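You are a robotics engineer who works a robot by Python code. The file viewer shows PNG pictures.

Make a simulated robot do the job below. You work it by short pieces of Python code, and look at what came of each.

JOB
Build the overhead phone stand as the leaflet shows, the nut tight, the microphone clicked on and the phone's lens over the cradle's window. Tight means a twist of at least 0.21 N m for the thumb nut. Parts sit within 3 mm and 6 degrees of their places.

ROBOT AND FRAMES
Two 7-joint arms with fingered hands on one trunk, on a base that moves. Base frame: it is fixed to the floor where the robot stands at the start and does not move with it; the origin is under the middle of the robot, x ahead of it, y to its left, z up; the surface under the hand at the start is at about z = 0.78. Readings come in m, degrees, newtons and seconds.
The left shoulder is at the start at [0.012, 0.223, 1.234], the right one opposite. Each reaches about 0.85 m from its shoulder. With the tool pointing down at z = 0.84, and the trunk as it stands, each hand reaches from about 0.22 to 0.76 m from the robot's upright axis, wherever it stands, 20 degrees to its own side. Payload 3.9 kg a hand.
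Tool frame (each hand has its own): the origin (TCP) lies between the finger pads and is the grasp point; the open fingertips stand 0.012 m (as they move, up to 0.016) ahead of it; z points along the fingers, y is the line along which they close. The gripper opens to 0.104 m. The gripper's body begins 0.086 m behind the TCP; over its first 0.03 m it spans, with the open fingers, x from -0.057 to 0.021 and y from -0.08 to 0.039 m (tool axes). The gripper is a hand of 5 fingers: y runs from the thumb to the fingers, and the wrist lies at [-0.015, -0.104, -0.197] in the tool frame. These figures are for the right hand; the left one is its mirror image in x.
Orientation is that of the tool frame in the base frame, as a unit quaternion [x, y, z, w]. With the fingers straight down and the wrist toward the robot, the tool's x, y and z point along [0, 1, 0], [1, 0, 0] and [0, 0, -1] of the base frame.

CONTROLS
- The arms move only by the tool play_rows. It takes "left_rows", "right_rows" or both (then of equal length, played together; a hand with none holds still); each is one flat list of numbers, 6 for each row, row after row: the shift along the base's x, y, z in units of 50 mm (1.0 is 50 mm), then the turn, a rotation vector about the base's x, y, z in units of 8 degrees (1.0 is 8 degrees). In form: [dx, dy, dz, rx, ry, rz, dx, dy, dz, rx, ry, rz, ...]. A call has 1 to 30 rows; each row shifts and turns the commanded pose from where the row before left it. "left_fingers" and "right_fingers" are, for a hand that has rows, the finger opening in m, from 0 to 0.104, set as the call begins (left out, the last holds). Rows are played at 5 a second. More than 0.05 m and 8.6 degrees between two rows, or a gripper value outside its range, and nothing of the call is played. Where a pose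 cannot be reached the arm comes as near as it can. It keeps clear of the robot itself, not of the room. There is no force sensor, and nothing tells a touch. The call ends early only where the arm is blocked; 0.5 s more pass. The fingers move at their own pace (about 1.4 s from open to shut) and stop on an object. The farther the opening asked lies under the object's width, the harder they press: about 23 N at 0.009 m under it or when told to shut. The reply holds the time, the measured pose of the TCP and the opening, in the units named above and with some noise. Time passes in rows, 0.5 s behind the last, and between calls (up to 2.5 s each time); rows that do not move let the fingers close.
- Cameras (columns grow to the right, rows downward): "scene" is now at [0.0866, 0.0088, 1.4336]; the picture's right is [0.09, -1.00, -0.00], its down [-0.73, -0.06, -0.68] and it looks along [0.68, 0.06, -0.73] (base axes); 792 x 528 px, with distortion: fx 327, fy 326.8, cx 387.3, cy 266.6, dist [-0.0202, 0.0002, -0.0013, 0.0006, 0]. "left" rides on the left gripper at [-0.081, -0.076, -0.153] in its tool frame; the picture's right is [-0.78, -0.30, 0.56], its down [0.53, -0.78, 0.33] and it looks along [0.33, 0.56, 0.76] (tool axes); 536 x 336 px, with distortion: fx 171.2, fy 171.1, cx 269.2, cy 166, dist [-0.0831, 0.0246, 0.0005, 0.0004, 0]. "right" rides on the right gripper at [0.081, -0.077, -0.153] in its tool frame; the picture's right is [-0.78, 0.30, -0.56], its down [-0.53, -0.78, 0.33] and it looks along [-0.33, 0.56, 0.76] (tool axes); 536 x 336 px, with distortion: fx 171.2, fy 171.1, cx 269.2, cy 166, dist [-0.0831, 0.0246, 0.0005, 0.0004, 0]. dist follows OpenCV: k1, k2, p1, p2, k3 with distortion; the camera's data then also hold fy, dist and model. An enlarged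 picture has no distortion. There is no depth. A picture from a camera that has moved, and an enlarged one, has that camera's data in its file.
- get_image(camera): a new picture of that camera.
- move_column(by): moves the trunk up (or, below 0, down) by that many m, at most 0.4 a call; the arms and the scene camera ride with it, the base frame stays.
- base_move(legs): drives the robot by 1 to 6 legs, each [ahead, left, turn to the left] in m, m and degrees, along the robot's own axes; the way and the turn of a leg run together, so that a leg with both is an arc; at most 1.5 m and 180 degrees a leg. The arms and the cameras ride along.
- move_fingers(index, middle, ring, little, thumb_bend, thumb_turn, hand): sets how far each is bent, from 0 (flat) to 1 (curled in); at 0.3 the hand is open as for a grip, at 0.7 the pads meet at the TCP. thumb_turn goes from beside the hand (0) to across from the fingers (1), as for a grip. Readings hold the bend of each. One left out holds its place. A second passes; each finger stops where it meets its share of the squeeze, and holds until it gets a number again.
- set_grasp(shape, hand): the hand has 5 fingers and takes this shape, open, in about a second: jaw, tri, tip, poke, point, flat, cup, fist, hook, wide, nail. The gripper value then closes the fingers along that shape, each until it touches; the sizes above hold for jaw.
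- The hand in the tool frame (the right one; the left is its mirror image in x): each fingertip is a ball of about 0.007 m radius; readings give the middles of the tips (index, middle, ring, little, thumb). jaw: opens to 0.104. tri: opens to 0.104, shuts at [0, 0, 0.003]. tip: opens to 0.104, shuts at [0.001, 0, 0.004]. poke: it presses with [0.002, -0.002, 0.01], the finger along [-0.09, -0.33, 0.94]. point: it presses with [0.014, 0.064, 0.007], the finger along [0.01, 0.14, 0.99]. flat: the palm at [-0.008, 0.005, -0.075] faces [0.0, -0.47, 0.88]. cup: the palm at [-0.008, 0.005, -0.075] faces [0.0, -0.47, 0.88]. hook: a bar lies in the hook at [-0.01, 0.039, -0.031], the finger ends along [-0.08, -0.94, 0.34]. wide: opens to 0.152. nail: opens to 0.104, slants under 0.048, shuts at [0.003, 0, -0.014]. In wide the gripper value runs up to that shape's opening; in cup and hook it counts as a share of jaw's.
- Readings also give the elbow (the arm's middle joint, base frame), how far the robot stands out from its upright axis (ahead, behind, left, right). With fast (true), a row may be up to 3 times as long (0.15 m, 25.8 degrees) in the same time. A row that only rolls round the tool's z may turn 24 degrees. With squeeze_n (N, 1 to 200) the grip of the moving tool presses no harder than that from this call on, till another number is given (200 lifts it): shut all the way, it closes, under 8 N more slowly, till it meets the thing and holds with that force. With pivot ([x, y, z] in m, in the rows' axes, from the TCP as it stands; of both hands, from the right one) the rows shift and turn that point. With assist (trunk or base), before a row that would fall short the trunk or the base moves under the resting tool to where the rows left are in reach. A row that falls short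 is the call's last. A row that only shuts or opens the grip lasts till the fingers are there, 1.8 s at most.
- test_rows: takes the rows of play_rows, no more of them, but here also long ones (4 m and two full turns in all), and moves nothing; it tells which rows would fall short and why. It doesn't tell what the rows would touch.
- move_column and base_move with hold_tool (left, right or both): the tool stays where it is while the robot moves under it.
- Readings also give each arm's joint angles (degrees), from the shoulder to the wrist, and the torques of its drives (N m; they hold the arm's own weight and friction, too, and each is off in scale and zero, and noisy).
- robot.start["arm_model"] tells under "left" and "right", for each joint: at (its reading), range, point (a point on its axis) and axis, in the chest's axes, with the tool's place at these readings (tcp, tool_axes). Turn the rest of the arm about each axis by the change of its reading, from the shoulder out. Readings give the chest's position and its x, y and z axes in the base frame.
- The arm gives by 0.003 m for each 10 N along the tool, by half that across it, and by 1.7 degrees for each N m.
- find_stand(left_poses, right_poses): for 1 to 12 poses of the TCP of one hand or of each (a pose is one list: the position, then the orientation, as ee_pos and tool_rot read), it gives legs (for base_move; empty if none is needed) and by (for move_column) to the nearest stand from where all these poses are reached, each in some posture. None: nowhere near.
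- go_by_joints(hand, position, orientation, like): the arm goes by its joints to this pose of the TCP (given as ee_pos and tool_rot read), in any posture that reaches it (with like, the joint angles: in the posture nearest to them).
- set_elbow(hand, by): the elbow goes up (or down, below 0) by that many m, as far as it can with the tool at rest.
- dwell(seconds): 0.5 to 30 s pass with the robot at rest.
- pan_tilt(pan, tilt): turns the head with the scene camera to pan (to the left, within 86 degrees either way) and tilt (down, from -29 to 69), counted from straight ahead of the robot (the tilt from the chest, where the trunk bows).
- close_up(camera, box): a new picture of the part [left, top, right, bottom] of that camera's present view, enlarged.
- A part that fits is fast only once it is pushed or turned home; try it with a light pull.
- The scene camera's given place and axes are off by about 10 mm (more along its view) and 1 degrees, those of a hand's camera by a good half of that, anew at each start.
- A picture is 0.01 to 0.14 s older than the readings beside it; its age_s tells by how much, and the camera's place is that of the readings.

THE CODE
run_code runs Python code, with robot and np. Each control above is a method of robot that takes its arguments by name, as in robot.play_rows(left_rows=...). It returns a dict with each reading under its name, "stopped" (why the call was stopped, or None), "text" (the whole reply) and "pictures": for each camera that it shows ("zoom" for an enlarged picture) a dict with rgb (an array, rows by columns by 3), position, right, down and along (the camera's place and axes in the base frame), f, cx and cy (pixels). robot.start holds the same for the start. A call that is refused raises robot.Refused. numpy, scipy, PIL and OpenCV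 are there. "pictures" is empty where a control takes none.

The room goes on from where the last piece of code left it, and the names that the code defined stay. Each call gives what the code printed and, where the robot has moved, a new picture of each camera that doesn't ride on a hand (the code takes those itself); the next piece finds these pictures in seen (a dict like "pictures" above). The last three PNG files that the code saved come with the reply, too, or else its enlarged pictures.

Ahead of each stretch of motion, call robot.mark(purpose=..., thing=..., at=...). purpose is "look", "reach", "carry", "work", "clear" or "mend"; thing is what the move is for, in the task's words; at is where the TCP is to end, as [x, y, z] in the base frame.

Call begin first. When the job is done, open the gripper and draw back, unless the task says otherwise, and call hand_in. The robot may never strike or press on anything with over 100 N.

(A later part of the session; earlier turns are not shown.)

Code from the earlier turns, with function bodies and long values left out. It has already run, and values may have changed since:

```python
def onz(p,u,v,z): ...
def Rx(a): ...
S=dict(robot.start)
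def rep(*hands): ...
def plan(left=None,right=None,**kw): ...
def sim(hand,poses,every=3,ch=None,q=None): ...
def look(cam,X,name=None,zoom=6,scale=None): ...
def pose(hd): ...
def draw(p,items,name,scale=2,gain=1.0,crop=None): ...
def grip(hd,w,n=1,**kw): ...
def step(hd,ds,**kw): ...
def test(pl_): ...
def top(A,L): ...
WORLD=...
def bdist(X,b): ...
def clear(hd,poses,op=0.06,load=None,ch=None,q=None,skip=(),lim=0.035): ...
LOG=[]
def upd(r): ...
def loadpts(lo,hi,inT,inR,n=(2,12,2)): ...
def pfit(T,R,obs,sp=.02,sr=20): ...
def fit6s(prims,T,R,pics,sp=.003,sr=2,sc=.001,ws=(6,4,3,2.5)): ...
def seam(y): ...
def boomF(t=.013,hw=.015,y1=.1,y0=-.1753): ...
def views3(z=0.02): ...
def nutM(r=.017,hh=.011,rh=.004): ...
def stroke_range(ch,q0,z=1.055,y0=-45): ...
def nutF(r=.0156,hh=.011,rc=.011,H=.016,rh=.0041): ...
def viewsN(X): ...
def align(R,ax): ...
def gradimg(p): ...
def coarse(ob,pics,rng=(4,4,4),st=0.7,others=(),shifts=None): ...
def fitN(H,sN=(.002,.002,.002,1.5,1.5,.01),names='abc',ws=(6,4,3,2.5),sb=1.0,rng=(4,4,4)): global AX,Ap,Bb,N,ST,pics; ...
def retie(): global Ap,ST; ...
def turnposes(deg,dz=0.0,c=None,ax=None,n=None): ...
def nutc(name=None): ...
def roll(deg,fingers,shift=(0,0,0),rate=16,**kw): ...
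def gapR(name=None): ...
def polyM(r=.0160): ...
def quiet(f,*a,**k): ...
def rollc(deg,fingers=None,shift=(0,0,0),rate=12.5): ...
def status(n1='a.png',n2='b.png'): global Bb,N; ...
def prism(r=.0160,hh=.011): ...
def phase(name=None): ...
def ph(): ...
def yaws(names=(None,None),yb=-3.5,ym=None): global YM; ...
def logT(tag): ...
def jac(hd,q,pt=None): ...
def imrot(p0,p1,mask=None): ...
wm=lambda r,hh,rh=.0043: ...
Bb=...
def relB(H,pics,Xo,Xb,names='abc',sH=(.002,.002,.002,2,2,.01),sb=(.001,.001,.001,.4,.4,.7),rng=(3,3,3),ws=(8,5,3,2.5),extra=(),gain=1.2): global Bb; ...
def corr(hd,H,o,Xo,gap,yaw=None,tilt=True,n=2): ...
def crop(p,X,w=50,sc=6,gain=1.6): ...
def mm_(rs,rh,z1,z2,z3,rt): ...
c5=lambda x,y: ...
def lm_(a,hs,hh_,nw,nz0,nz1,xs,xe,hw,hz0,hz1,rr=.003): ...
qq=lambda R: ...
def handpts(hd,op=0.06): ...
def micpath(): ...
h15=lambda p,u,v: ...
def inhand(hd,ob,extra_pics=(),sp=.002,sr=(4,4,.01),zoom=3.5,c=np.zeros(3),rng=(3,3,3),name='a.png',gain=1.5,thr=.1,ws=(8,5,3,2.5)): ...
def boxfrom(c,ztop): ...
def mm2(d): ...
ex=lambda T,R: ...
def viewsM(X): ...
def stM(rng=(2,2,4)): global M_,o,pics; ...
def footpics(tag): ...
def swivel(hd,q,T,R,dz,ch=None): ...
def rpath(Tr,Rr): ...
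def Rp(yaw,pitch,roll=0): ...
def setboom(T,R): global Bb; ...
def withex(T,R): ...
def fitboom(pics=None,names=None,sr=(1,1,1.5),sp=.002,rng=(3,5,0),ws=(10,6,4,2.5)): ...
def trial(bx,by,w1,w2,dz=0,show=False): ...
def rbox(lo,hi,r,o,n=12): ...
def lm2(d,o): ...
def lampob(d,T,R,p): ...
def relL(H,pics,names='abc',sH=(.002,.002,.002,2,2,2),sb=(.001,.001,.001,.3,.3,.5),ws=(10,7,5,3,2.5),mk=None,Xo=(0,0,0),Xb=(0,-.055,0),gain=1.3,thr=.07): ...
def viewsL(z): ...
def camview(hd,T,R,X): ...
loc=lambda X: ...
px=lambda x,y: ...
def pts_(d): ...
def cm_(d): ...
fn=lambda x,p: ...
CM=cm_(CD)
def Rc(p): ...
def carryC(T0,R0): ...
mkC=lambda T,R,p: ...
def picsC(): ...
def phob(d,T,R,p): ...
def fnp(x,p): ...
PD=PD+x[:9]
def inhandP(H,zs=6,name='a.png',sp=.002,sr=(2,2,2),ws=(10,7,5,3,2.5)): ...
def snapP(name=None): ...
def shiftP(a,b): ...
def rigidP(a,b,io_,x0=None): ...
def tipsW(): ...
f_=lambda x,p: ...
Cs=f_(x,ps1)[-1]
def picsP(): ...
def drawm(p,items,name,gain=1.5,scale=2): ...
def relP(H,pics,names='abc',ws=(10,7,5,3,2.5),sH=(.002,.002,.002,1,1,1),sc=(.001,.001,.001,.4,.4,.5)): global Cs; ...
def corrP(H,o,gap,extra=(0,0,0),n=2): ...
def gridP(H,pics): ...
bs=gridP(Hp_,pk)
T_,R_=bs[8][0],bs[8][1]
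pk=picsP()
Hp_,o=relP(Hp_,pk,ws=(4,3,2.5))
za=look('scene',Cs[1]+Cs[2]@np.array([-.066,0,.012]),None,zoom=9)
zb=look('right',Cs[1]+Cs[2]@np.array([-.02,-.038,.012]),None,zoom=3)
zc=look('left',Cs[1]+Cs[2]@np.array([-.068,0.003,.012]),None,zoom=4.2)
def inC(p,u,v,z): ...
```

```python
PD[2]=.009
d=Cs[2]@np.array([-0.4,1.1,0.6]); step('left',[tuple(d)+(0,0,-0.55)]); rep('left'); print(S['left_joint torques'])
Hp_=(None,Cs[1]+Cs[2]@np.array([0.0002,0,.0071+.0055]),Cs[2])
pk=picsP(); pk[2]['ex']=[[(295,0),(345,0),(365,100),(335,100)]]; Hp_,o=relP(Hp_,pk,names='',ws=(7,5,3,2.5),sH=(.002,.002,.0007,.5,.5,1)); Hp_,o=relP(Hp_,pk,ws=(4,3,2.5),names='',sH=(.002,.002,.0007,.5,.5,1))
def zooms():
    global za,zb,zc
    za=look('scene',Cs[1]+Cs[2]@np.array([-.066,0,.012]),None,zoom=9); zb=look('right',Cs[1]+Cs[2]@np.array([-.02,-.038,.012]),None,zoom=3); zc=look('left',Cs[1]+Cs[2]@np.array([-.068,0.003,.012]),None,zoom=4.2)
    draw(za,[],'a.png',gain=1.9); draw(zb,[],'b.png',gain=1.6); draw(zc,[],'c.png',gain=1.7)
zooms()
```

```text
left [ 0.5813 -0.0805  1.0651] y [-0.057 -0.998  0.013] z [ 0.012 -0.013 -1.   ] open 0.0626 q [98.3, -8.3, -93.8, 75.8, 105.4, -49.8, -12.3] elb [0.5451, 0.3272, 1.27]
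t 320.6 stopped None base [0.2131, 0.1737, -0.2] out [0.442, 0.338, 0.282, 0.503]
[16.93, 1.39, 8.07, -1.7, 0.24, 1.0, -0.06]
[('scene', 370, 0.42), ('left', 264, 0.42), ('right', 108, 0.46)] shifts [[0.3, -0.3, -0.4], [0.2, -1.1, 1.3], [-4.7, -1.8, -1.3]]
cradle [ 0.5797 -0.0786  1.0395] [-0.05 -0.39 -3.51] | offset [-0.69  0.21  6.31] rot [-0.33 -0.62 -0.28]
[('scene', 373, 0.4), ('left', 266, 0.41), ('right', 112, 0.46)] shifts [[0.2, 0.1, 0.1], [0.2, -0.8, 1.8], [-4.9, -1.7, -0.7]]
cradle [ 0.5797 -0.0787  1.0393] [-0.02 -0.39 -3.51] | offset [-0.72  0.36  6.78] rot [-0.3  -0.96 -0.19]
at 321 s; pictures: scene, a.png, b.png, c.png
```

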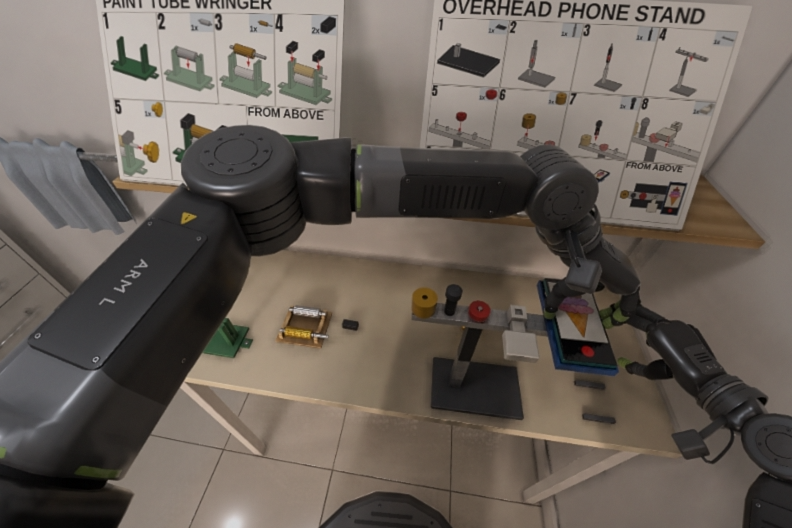

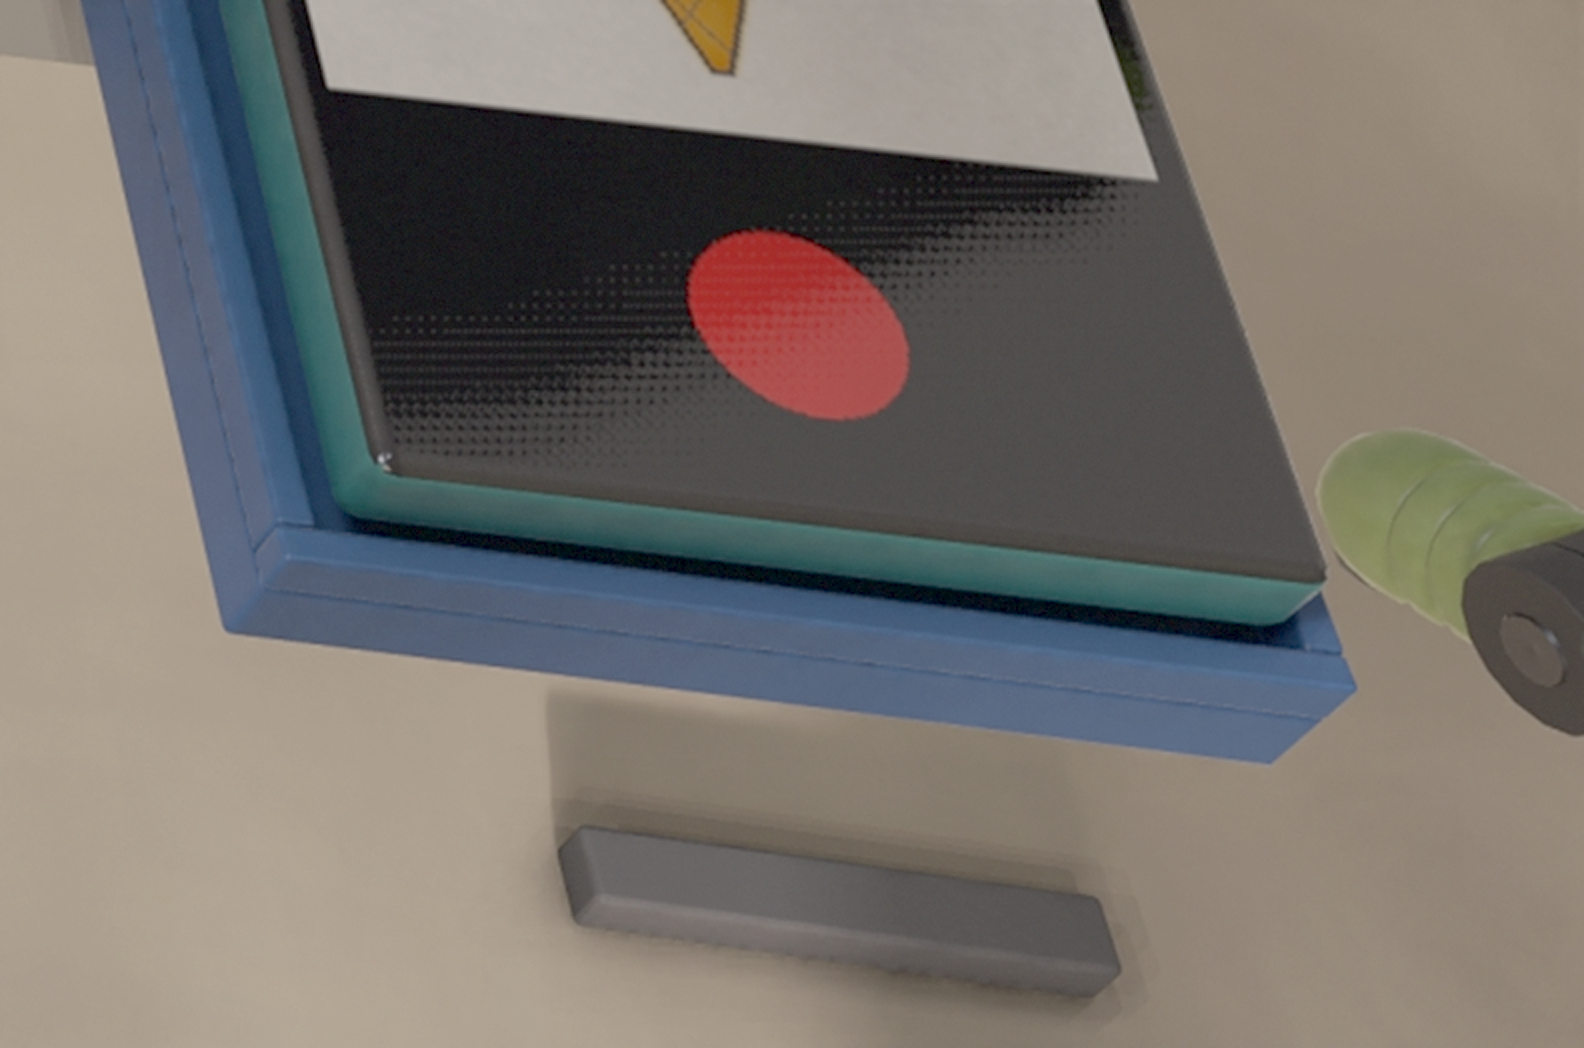

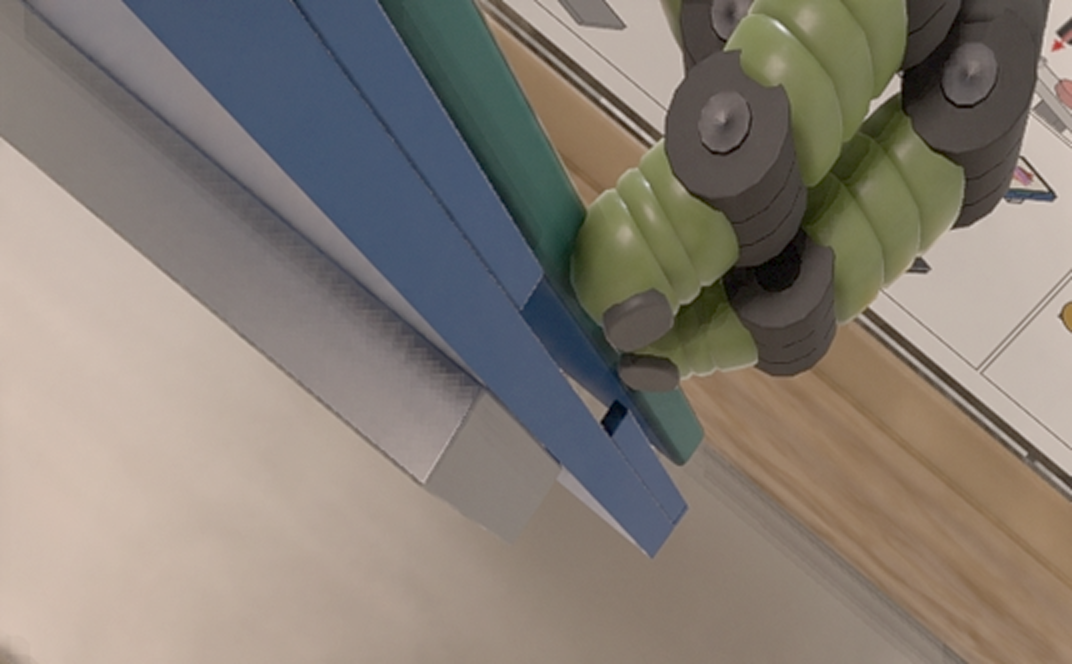

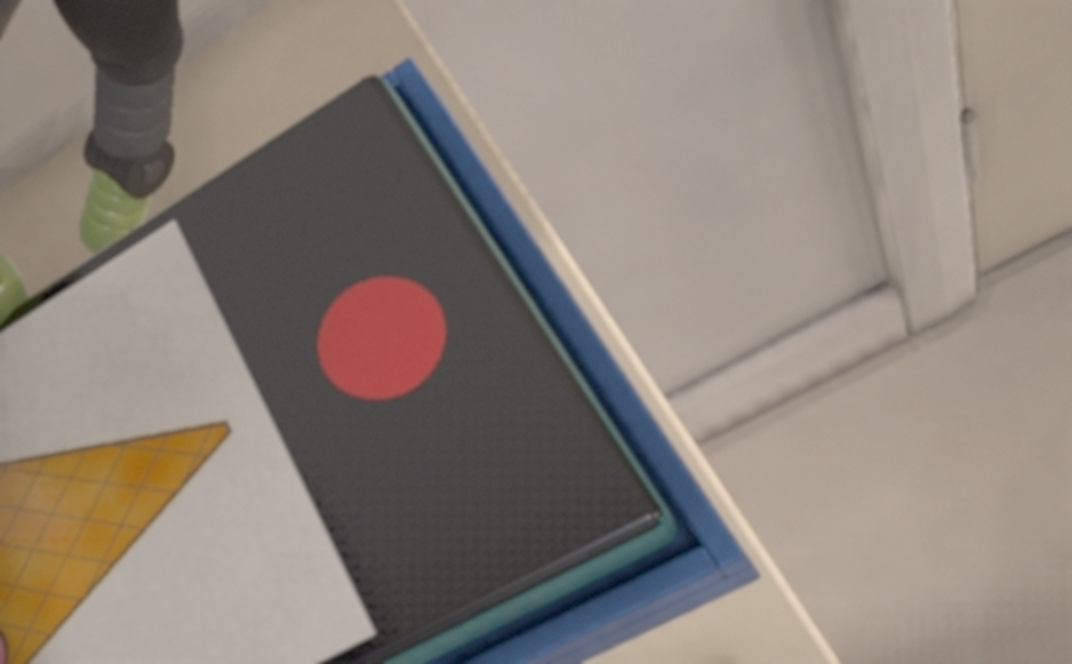

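```python
d=Cs[2]@np.array([0.3,-0.1,-1.5]); d2=Cs[2]@np.array([0,0,-2.0]); step('left',[tuple(d)+(0,0.4,0),tuple(d2)]); rep('left'); print(S['left_joint torques'])
Hp_=(None,Cs[1]+Cs[2]@np.array([0,0,.0071+.003]),Cs[2])
pk=picsP(); pk[2]['ex']=[[(285,0),(345,0),(365,100),(335,100)]]; Hp_,o=relP(Hp_,pk,names='',ws=(7,5,3,2.5),sH=(.002,.002,.001,.5,.5,1)); Hp_,o=relP(Hp_,pk,ws=(4,3,2.5),names='',sH=(.002,.002,.0007,.5,.5,1))
zooms(); draw(pk[0],[],'a.png',gain=1.7);
```

```text
left [ 0.5831 -0.0815  1.0605] y [-0.057 -0.998  0.012] z [ 0.003 -0.012 -1.   ] open 0.0624 q [97.6, -8.4, -93.9, 75.5, 105.4, -49.8, -12.6] elb [0.5473, 0.3289, 1.2704]
t 321.5 stopped None base [0.2131, 0.1737, -0.2] out [0.442, 0.338, 0.282, 0.503]
[16.51, 0.74, 8.27, -1.01, 0.29, 1.02, -0.05]
[('scene', 383, 0.31), ('left', 270, 0.33), ('right', 106, 0.38)] shifts [[-0.5, 0.2, -0.2], [1.6, -1.1, 1.9], [-4.9, -1.9, -0.6]]
cradle [ 0.5796 -0.0789  1.0389] [ 0.12 -0.58 -3.5 ] | offset [-0.96  0.31  2.9 ] rot [ 0.09 -0.9   0.28]
[('scene', 379, 0.32), ('left', 259, 0.64), ('right', 105, 0.46)] shifts [[0.2, 0.1, -0.1], [1.0, -0.9, 2.2], [-4.9, -2.1, -0.3]]
cradle [ 0.5797 -0.079   1.0387] [ 0.15 -0.6  -3.48] | offset [-0.83  0.25  2.84] rot [ 0.02 -1.12  0.39]
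at 321 s; pictures: scene, b.png, c.png, a.png
```

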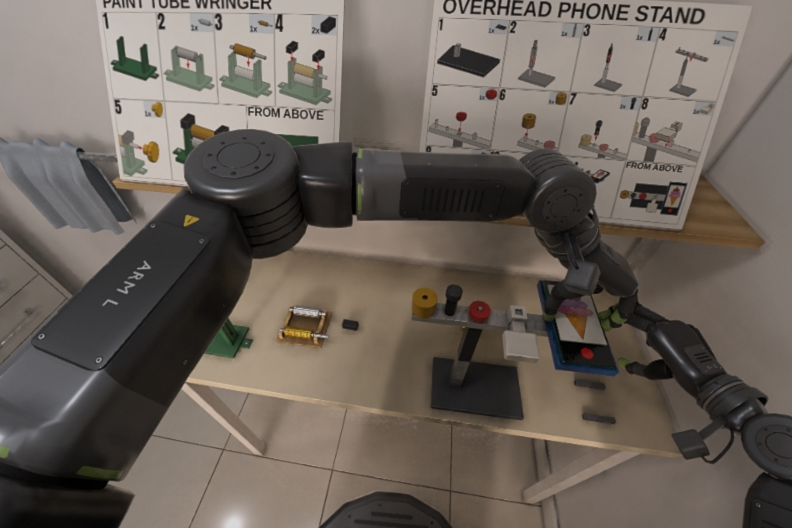

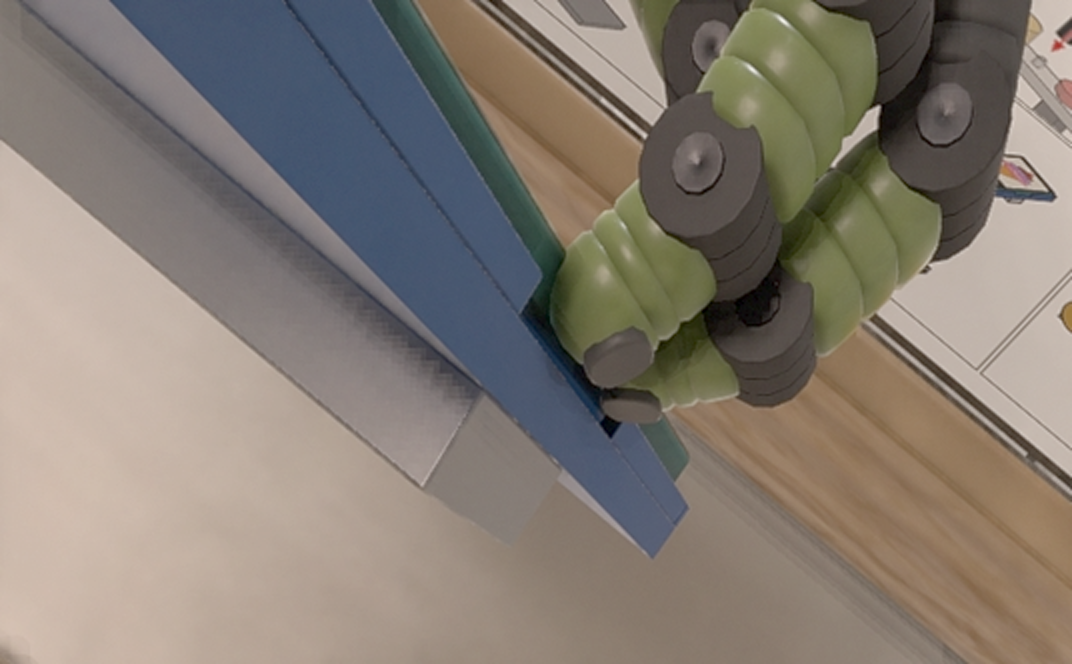

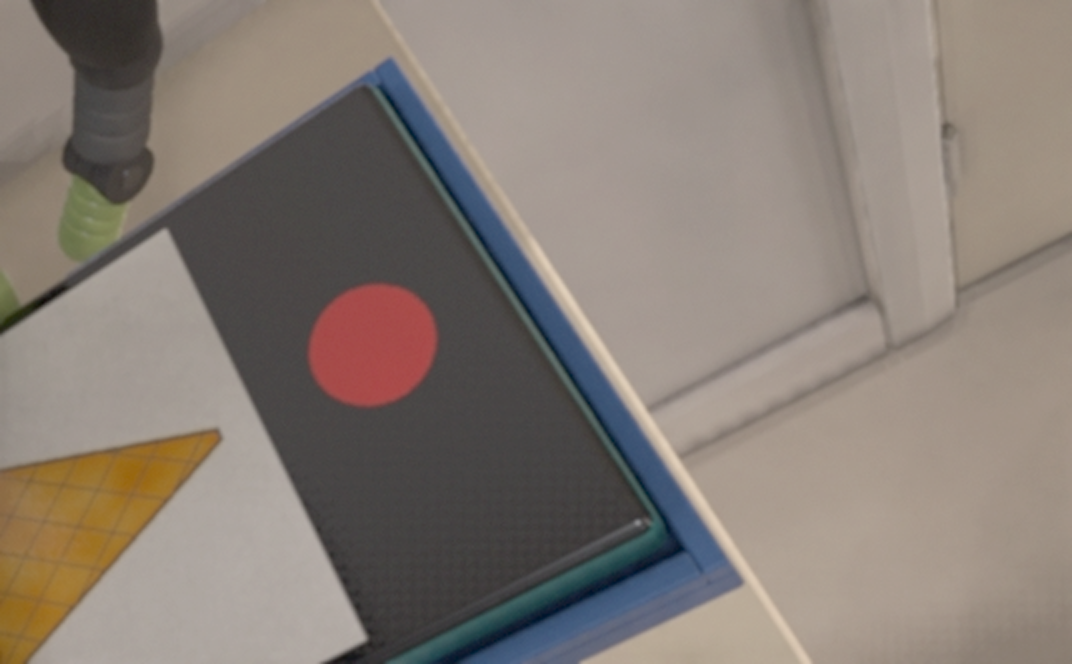

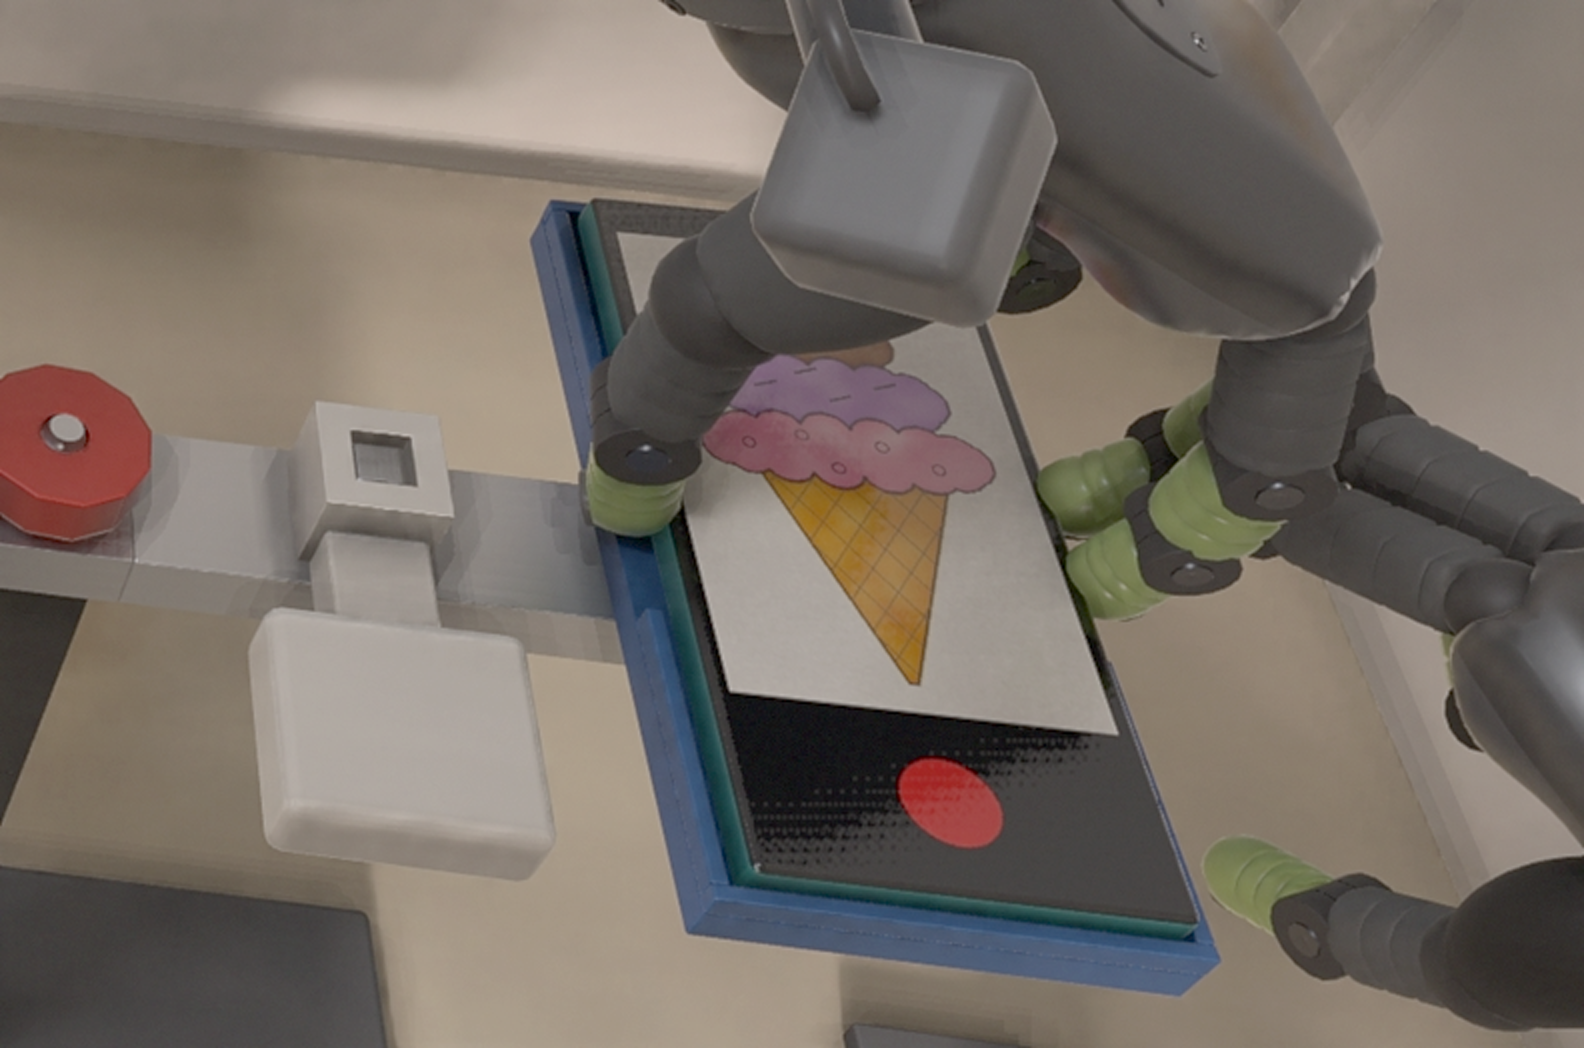

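```python
d=Cs[2]@np.array([0.2,0,-1.5]); d2=Cs[2]@np.array([0,0,-1.4]); step('left',[tuple(d)+(0,0.5,0),tuple(d2)]); rep('left'); print(S['left_joint torques'])
Hp_=(None,Cs[1]+Cs[2]@np.array([-.0005,0,.0071+.0006]),Cs[2])
pk=picsP(); pk[2]['ex']=[[(285,0),(345,0),(365,100),(335,100)]]; Hp_,o=relP(Hp_,pk,names='',ws=(7,5,3,2.5),sH=(.002,.002,.001,.5,.5,1)); Hp_,o=relP(Hp_,pk,ws=(4,3,2.5),names='',sH=(.002,.002,.0007,.5,.5,1))
zooms(); draw(pk[0],[],'a.png',gain=1.7);
```

```text
left [ 0.5828 -0.0807  1.0577] y [-0.055 -0.998  0.014] z [-0.008 -0.014 -1.   ] open 0.0614 q [97.0, -8.5, -93.8, 75.0, 105.7, -50.0, -13.1] elb [0.5478, 0.3286, 1.2678]
t 322.4 stopped None base [0.2131, 0.1737, -0.2] out [0.442, 0.338, 0.283, 0.503]
[16.53, 0.16, 8.0, -1.23, 0.26, 0.98, -0.15]
[('scene', 376, 0.44), ('left', 285, 0.48), ('right', 105, 0.5)] shifts [[0.6, -0.1, -0.3], [1.9, -0.4, 1.3], [-4.0, -1.9, -0.4]]
cradle [ 0.5801 -0.0793  1.0383] [ 0.34 -0.34 -3.26] | offset [-0.41 -0.07  0.38] rot [-0.11 -0.41  0.63]
[('scene', 374, 0.43), ('left', 285, 0.52), ('right', 103, 0.56)] shifts [[0.2, 0.2, -0.0], [1.7, -0.2, 1.3], [-5.4, -2.2, -0.3]]
cradle [ 0.58   -0.0792  1.0384] [ 0.44 -0.33 -3.23] | offset [ 0.05 -0.38 -0.11] rot [-0.21 -0.55  0.64]
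at 322 s; pictures: scene, b.png, c.png, a.png
```

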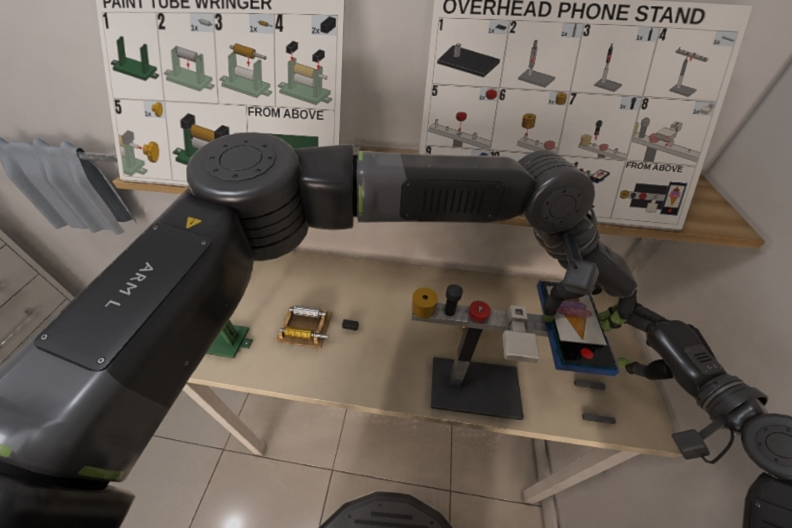

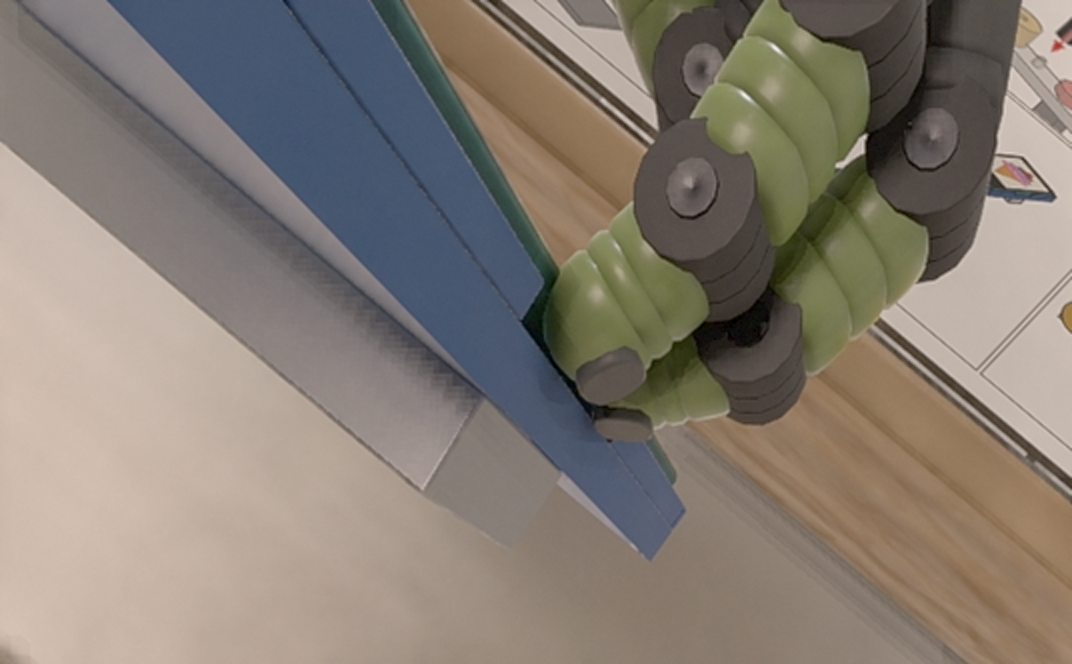

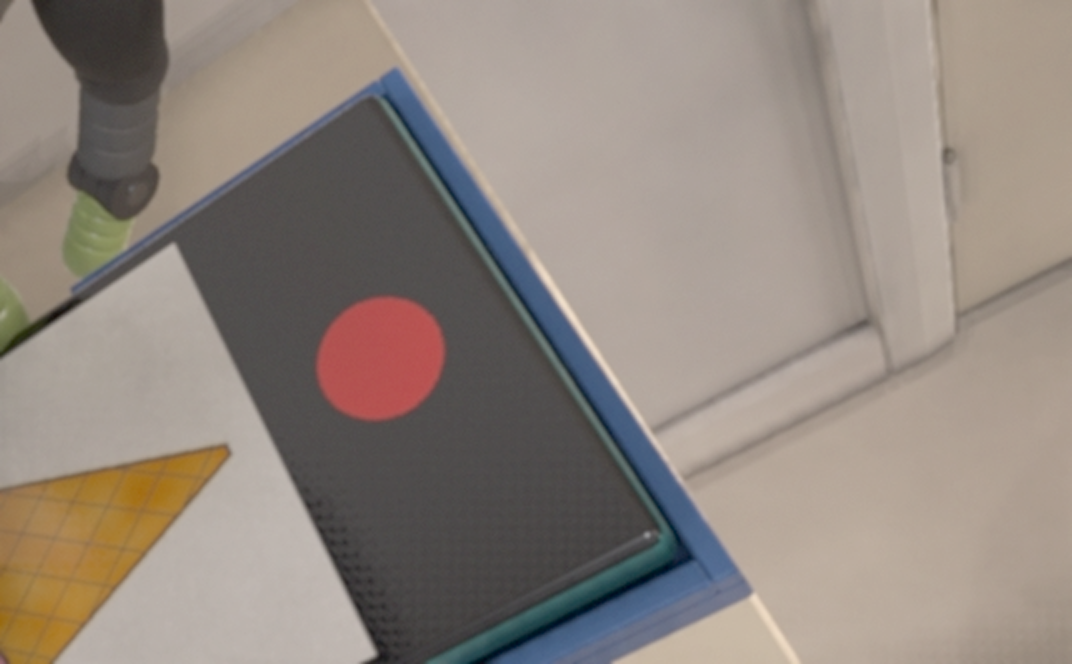

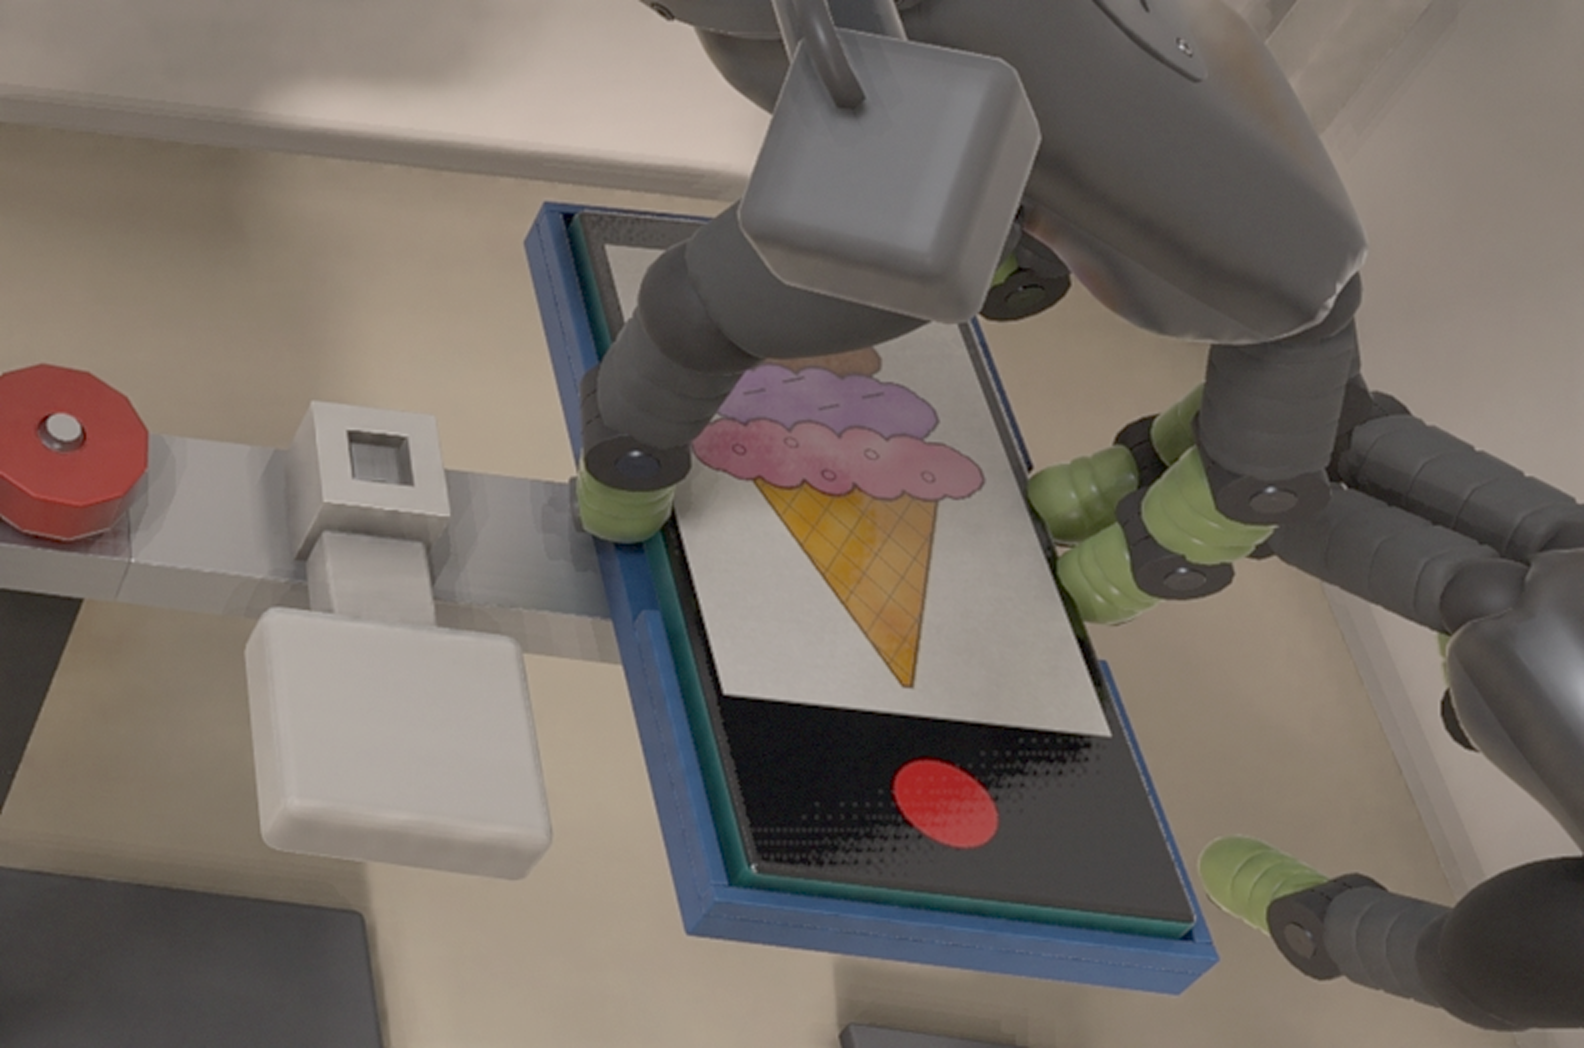

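```python
robot.mark(purpose='clear',thing='phone',at=[0.45,0.33,1.12])
grip('left',0.084); rep('left'); print(S['left_joint torques'])
Cs=(CM,Cs[1]+[0,-.0015,-.001],Rx(.5)@Cs[2]); Hp_=(None,Cs[1]+Cs[2]@np.array([0,0,.0071]),Cs[2])
pk=picsP(); Hp_,o=relP(Hp_,pk,names='',ws=(10,7,5,3,2.5),sH=(.001,.001,.0005,.5,.5,1),sc=(.001,.002,.001,.8,.5,.5)); Hp_,o=relP(Hp_,pk,ws=(4,3,2.5),names='',sH=(.002,.002,.0007,.5,.5,1))
for p_,nm in zip(pk,'abc'): draw(p_,[],nm+'.png',gain=1.5)
```

```text
left [ 0.5825 -0.0783  1.0573] y [-0.055 -0.998  0.014] z [-0.005 -0.014 -1.   ] open 0.0853 q [97.1, -8.4, -93.8, 75.2, 105.7, -50.0, -13.0] elb [0.548, 0.3287, 1.2681]
t 323.9 stopped None base [0.2131, 0.1737, -0.2] out [0.442, 0.338, 0.282, 0.503]
[15.47, 0.33, 7.22, -1.26, 0.22, 0.86, -0.15]
[('scene', 381, 0.4), ('left', 284, 0.31), ('right', 94, 0.37)] shifts [[-0.8, 1.4, 0.6], [0.7, 1.8, 0.7], [-4.9, -2.5, -0.2]]
cradle [ 0.5789 -0.0793  1.0385] [ 0.86 -0.37 -3.36] | offset [ 0.17  0.37 -0.59] rot [-0.24 -0.25  0.26]
[('scene', 375, 0.38), ('left', 280, 0.34), ('right', 92, 0.76)] shifts [[0.2, 0.1, 0.2], [1.7, 0.6, 0.2], [-6.2, -2.4, -0.6]]
cradle [ 0.5789 -0.0793  1.0386] [ 0.88 -0.4  -3.35] | offset [ 0.11  0.5  -0.4 ] rot [-0.36 -0.29  0.33]
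at 324 s; pictures: scene, a.png, b.png, c.png
```

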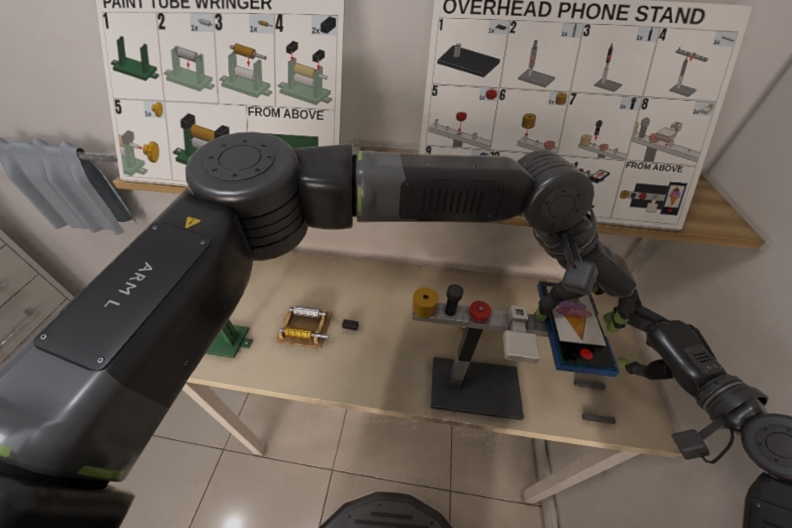

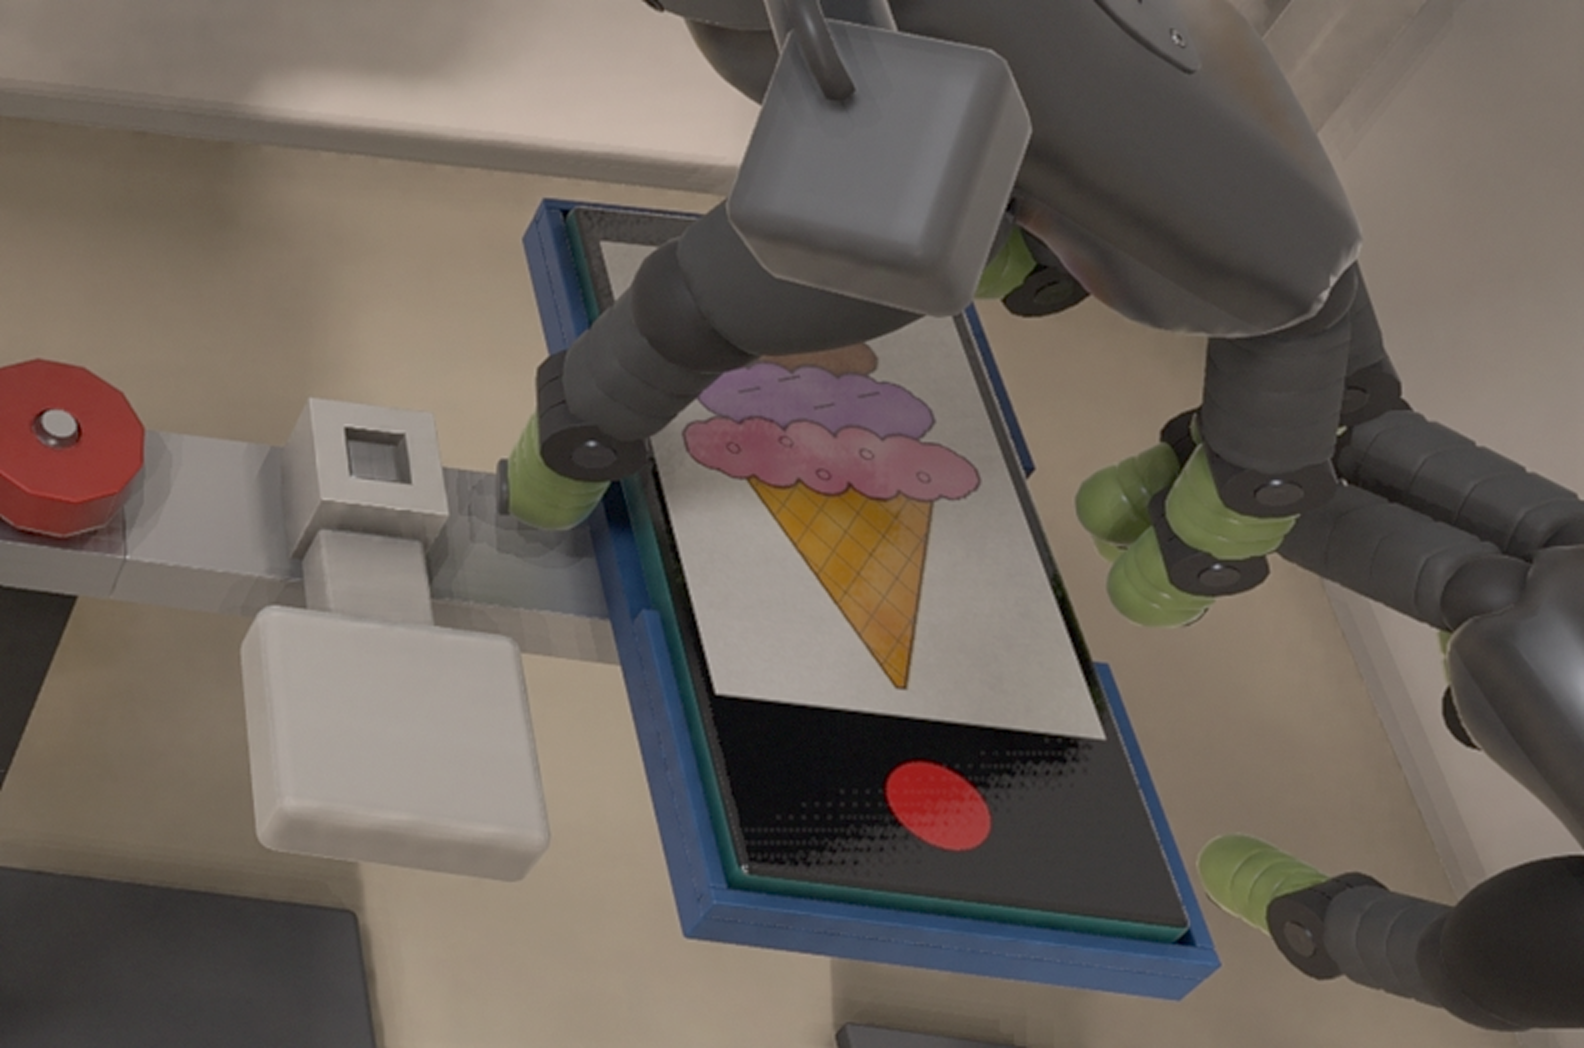

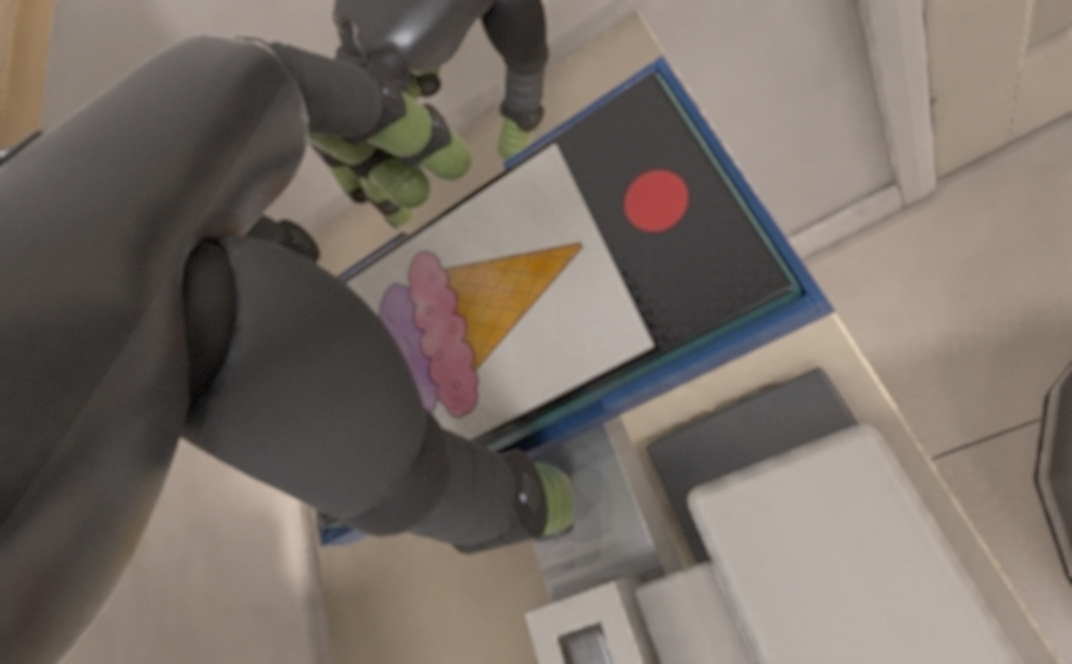

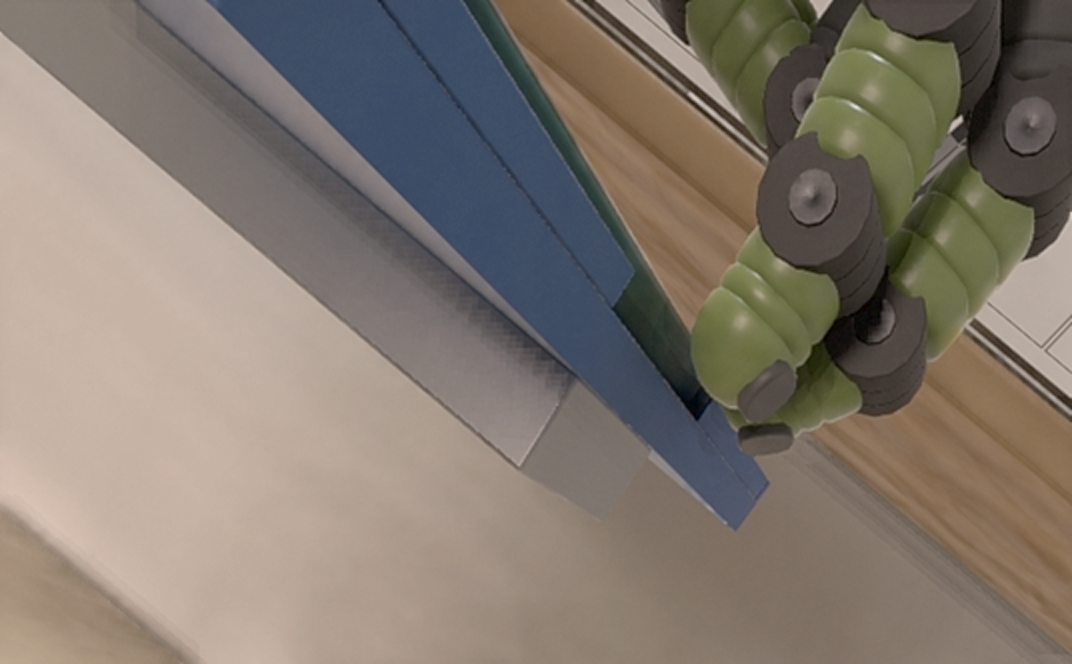

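```python
WORLD.pop('phone',None); WORLD['cradleon']=(Bb[1],Bb[2],np.array([-.075,-.177,0]),np.array([.075,-.0995,.017]))
T0,R0=pose('left'); T1,R1=pose('right')
wl=[(T0+[0,0,.042],R0),(np.array([0.55,-0.03,1.14]),Rp(-86,0)),(np.array([0.495,0.12,1.14]),Rp(-66,4)),(np.array([0.47,0.30,1.06]),Rp(-35,15))]
wr=[(np.array([0.535,-0.195,0.895]),Rp(12,62))]
pl_=plan(left=wl,right=wr); print(len(pl_['left'])); clear('left',pl_['left'],op=.085); clear('right',pl_['right'],op=.056,lim=.05); test(pl_)
Xw=Cs[1]+Cs[2]@np.array([.052,.018,0]); print(Xw,camview('right',*wr[0],Xw),camview('left',*wl[-1],np.array([Bb[1],Cs[1]])))
sim('left',pl_['left'],every=4); sim('right',pl_['right'],every=5);
```

```text
15
left 15 rows; end q [ 141.   62. -145.  142.   65.  -29.   52.] elbow [0.34 0.68 1.35] ikerr 0.096 | {'boom/tip': (0.028, 0), 'boom/thumbtip': (0.025, 0), 'sq/thumbtip': (0.025, 0), 'lampon/thumbtip': (0.01, 0), 'cradleon/tip': (0.012, 0), 'cradleon/dip': (0.026, 0), 'cradleon/thumbtip': (0.011, 0)}
right 15 rows; end q [-23.  -5.  46. 108. 115. -58. -98.] elbow [ 0.11 -0.04  0.92] ikerr 0.0002 | {'wall/wrist': (0.045, 0), 'doorframe/wrist': (0.031, 10)}
left hand would fall short: row 11, 12, 13, 14, 15 (row 11: joint 4 at its end (1 is at the shoulder); short by 0.03 m and 5.0 degrees; the last pose is in reach with the trunk moved by -0.25 m; with assist the robot looks for a place from which the rows are in reach)
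left fingertips at the last pose, as now bent (base frame): [[0.503, 0.264, 1.068], [0.513, 0.278, 1.068], [0.466, 0.331, 1.113], [0.471, 0.343, 1.119], [0.43, 0.327, 1.043]]
right fingertips at the last pose, as now bent (base frame): [[0.551, -0.181, 0.925], [0.555, -0.197, 0.925], [0.488, -0.229, 0.916], [0.484, -0.242, 0.918], [0.52, -0.197, 0.863]]
[ 0.6318 -0.0643  1.0392] (array([ 0.351, -0.151,  0.899]), [[-0.18, -0.54]]) (array([0.33 , 0.299, 1.188]), [[0.24, -0.55], [0.47, -0.85]])
0 [ 0.583 -0.078  1.077] [ 98.  -8. -92.  75. 107. -52. -14.] err 0.0 elbow [0.55 0.33 1.28] wrist [0.6  0.03 1.27]
4 [0.533 0.007 1.14 ] [113.   8. -94. 103. 101. -48.  17.] err 0.0 elbow [0.53 0.42 1.36] wrist [0.53 0.12 1.34]
8 [0.491 0.14  1.139] [123.  33. -99. 136.  83. -46.  52.] err 0.0 elbow [0.47 0.55 1.38] wrist [0.45 0.25 1.33]
12 [0.471 0.266 1.083] [ 150.   43. -145.  142.   68.  -22.   65.] err 0.0797 elbow [0.37 0.6  1.44] wrist [0.46 0.37 1.28]
14 [0.47 0.3  1.06] [ 141.   62. -145.  142.   65.  -29.   52.] err 0.096 elbow [0.34 0.68 1.35] wrist [0.47 0.42 1.24]
0 [ 0.609 -0.202  0.956] [-17.  19.  35. 122.  72. -51. -41.] err 0.0002 elbow [ 0.15 -0.17  0.93] wrist [ 0.42 -0.27  1.04]
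5 [ 0.581 -0.199  0.932] [-23.  10.  38. 119.  89. -46. -64.] err 0.0 elbow [ 0.12 -0.12  0.93] wrist [ 0.37 -0.27  0.99]
10 [ 0.552 -0.197  0.909] [-24.  -0.  43. 113. 107. -51. -87.] err 0.0 elbow [ 0.11 -0.07  0.93] wrist [ 0.34 -0.26  0.93]
14 [ 0.535 -0.195  0.895] [-23.  -5.  46. 108. 115. -58. -98.] err 0.0001 elbow [ 0.11 -0.04  0.92] wrist [ 0.32 -0.26  0.9 ]
at 324 s; pictures: scene
```

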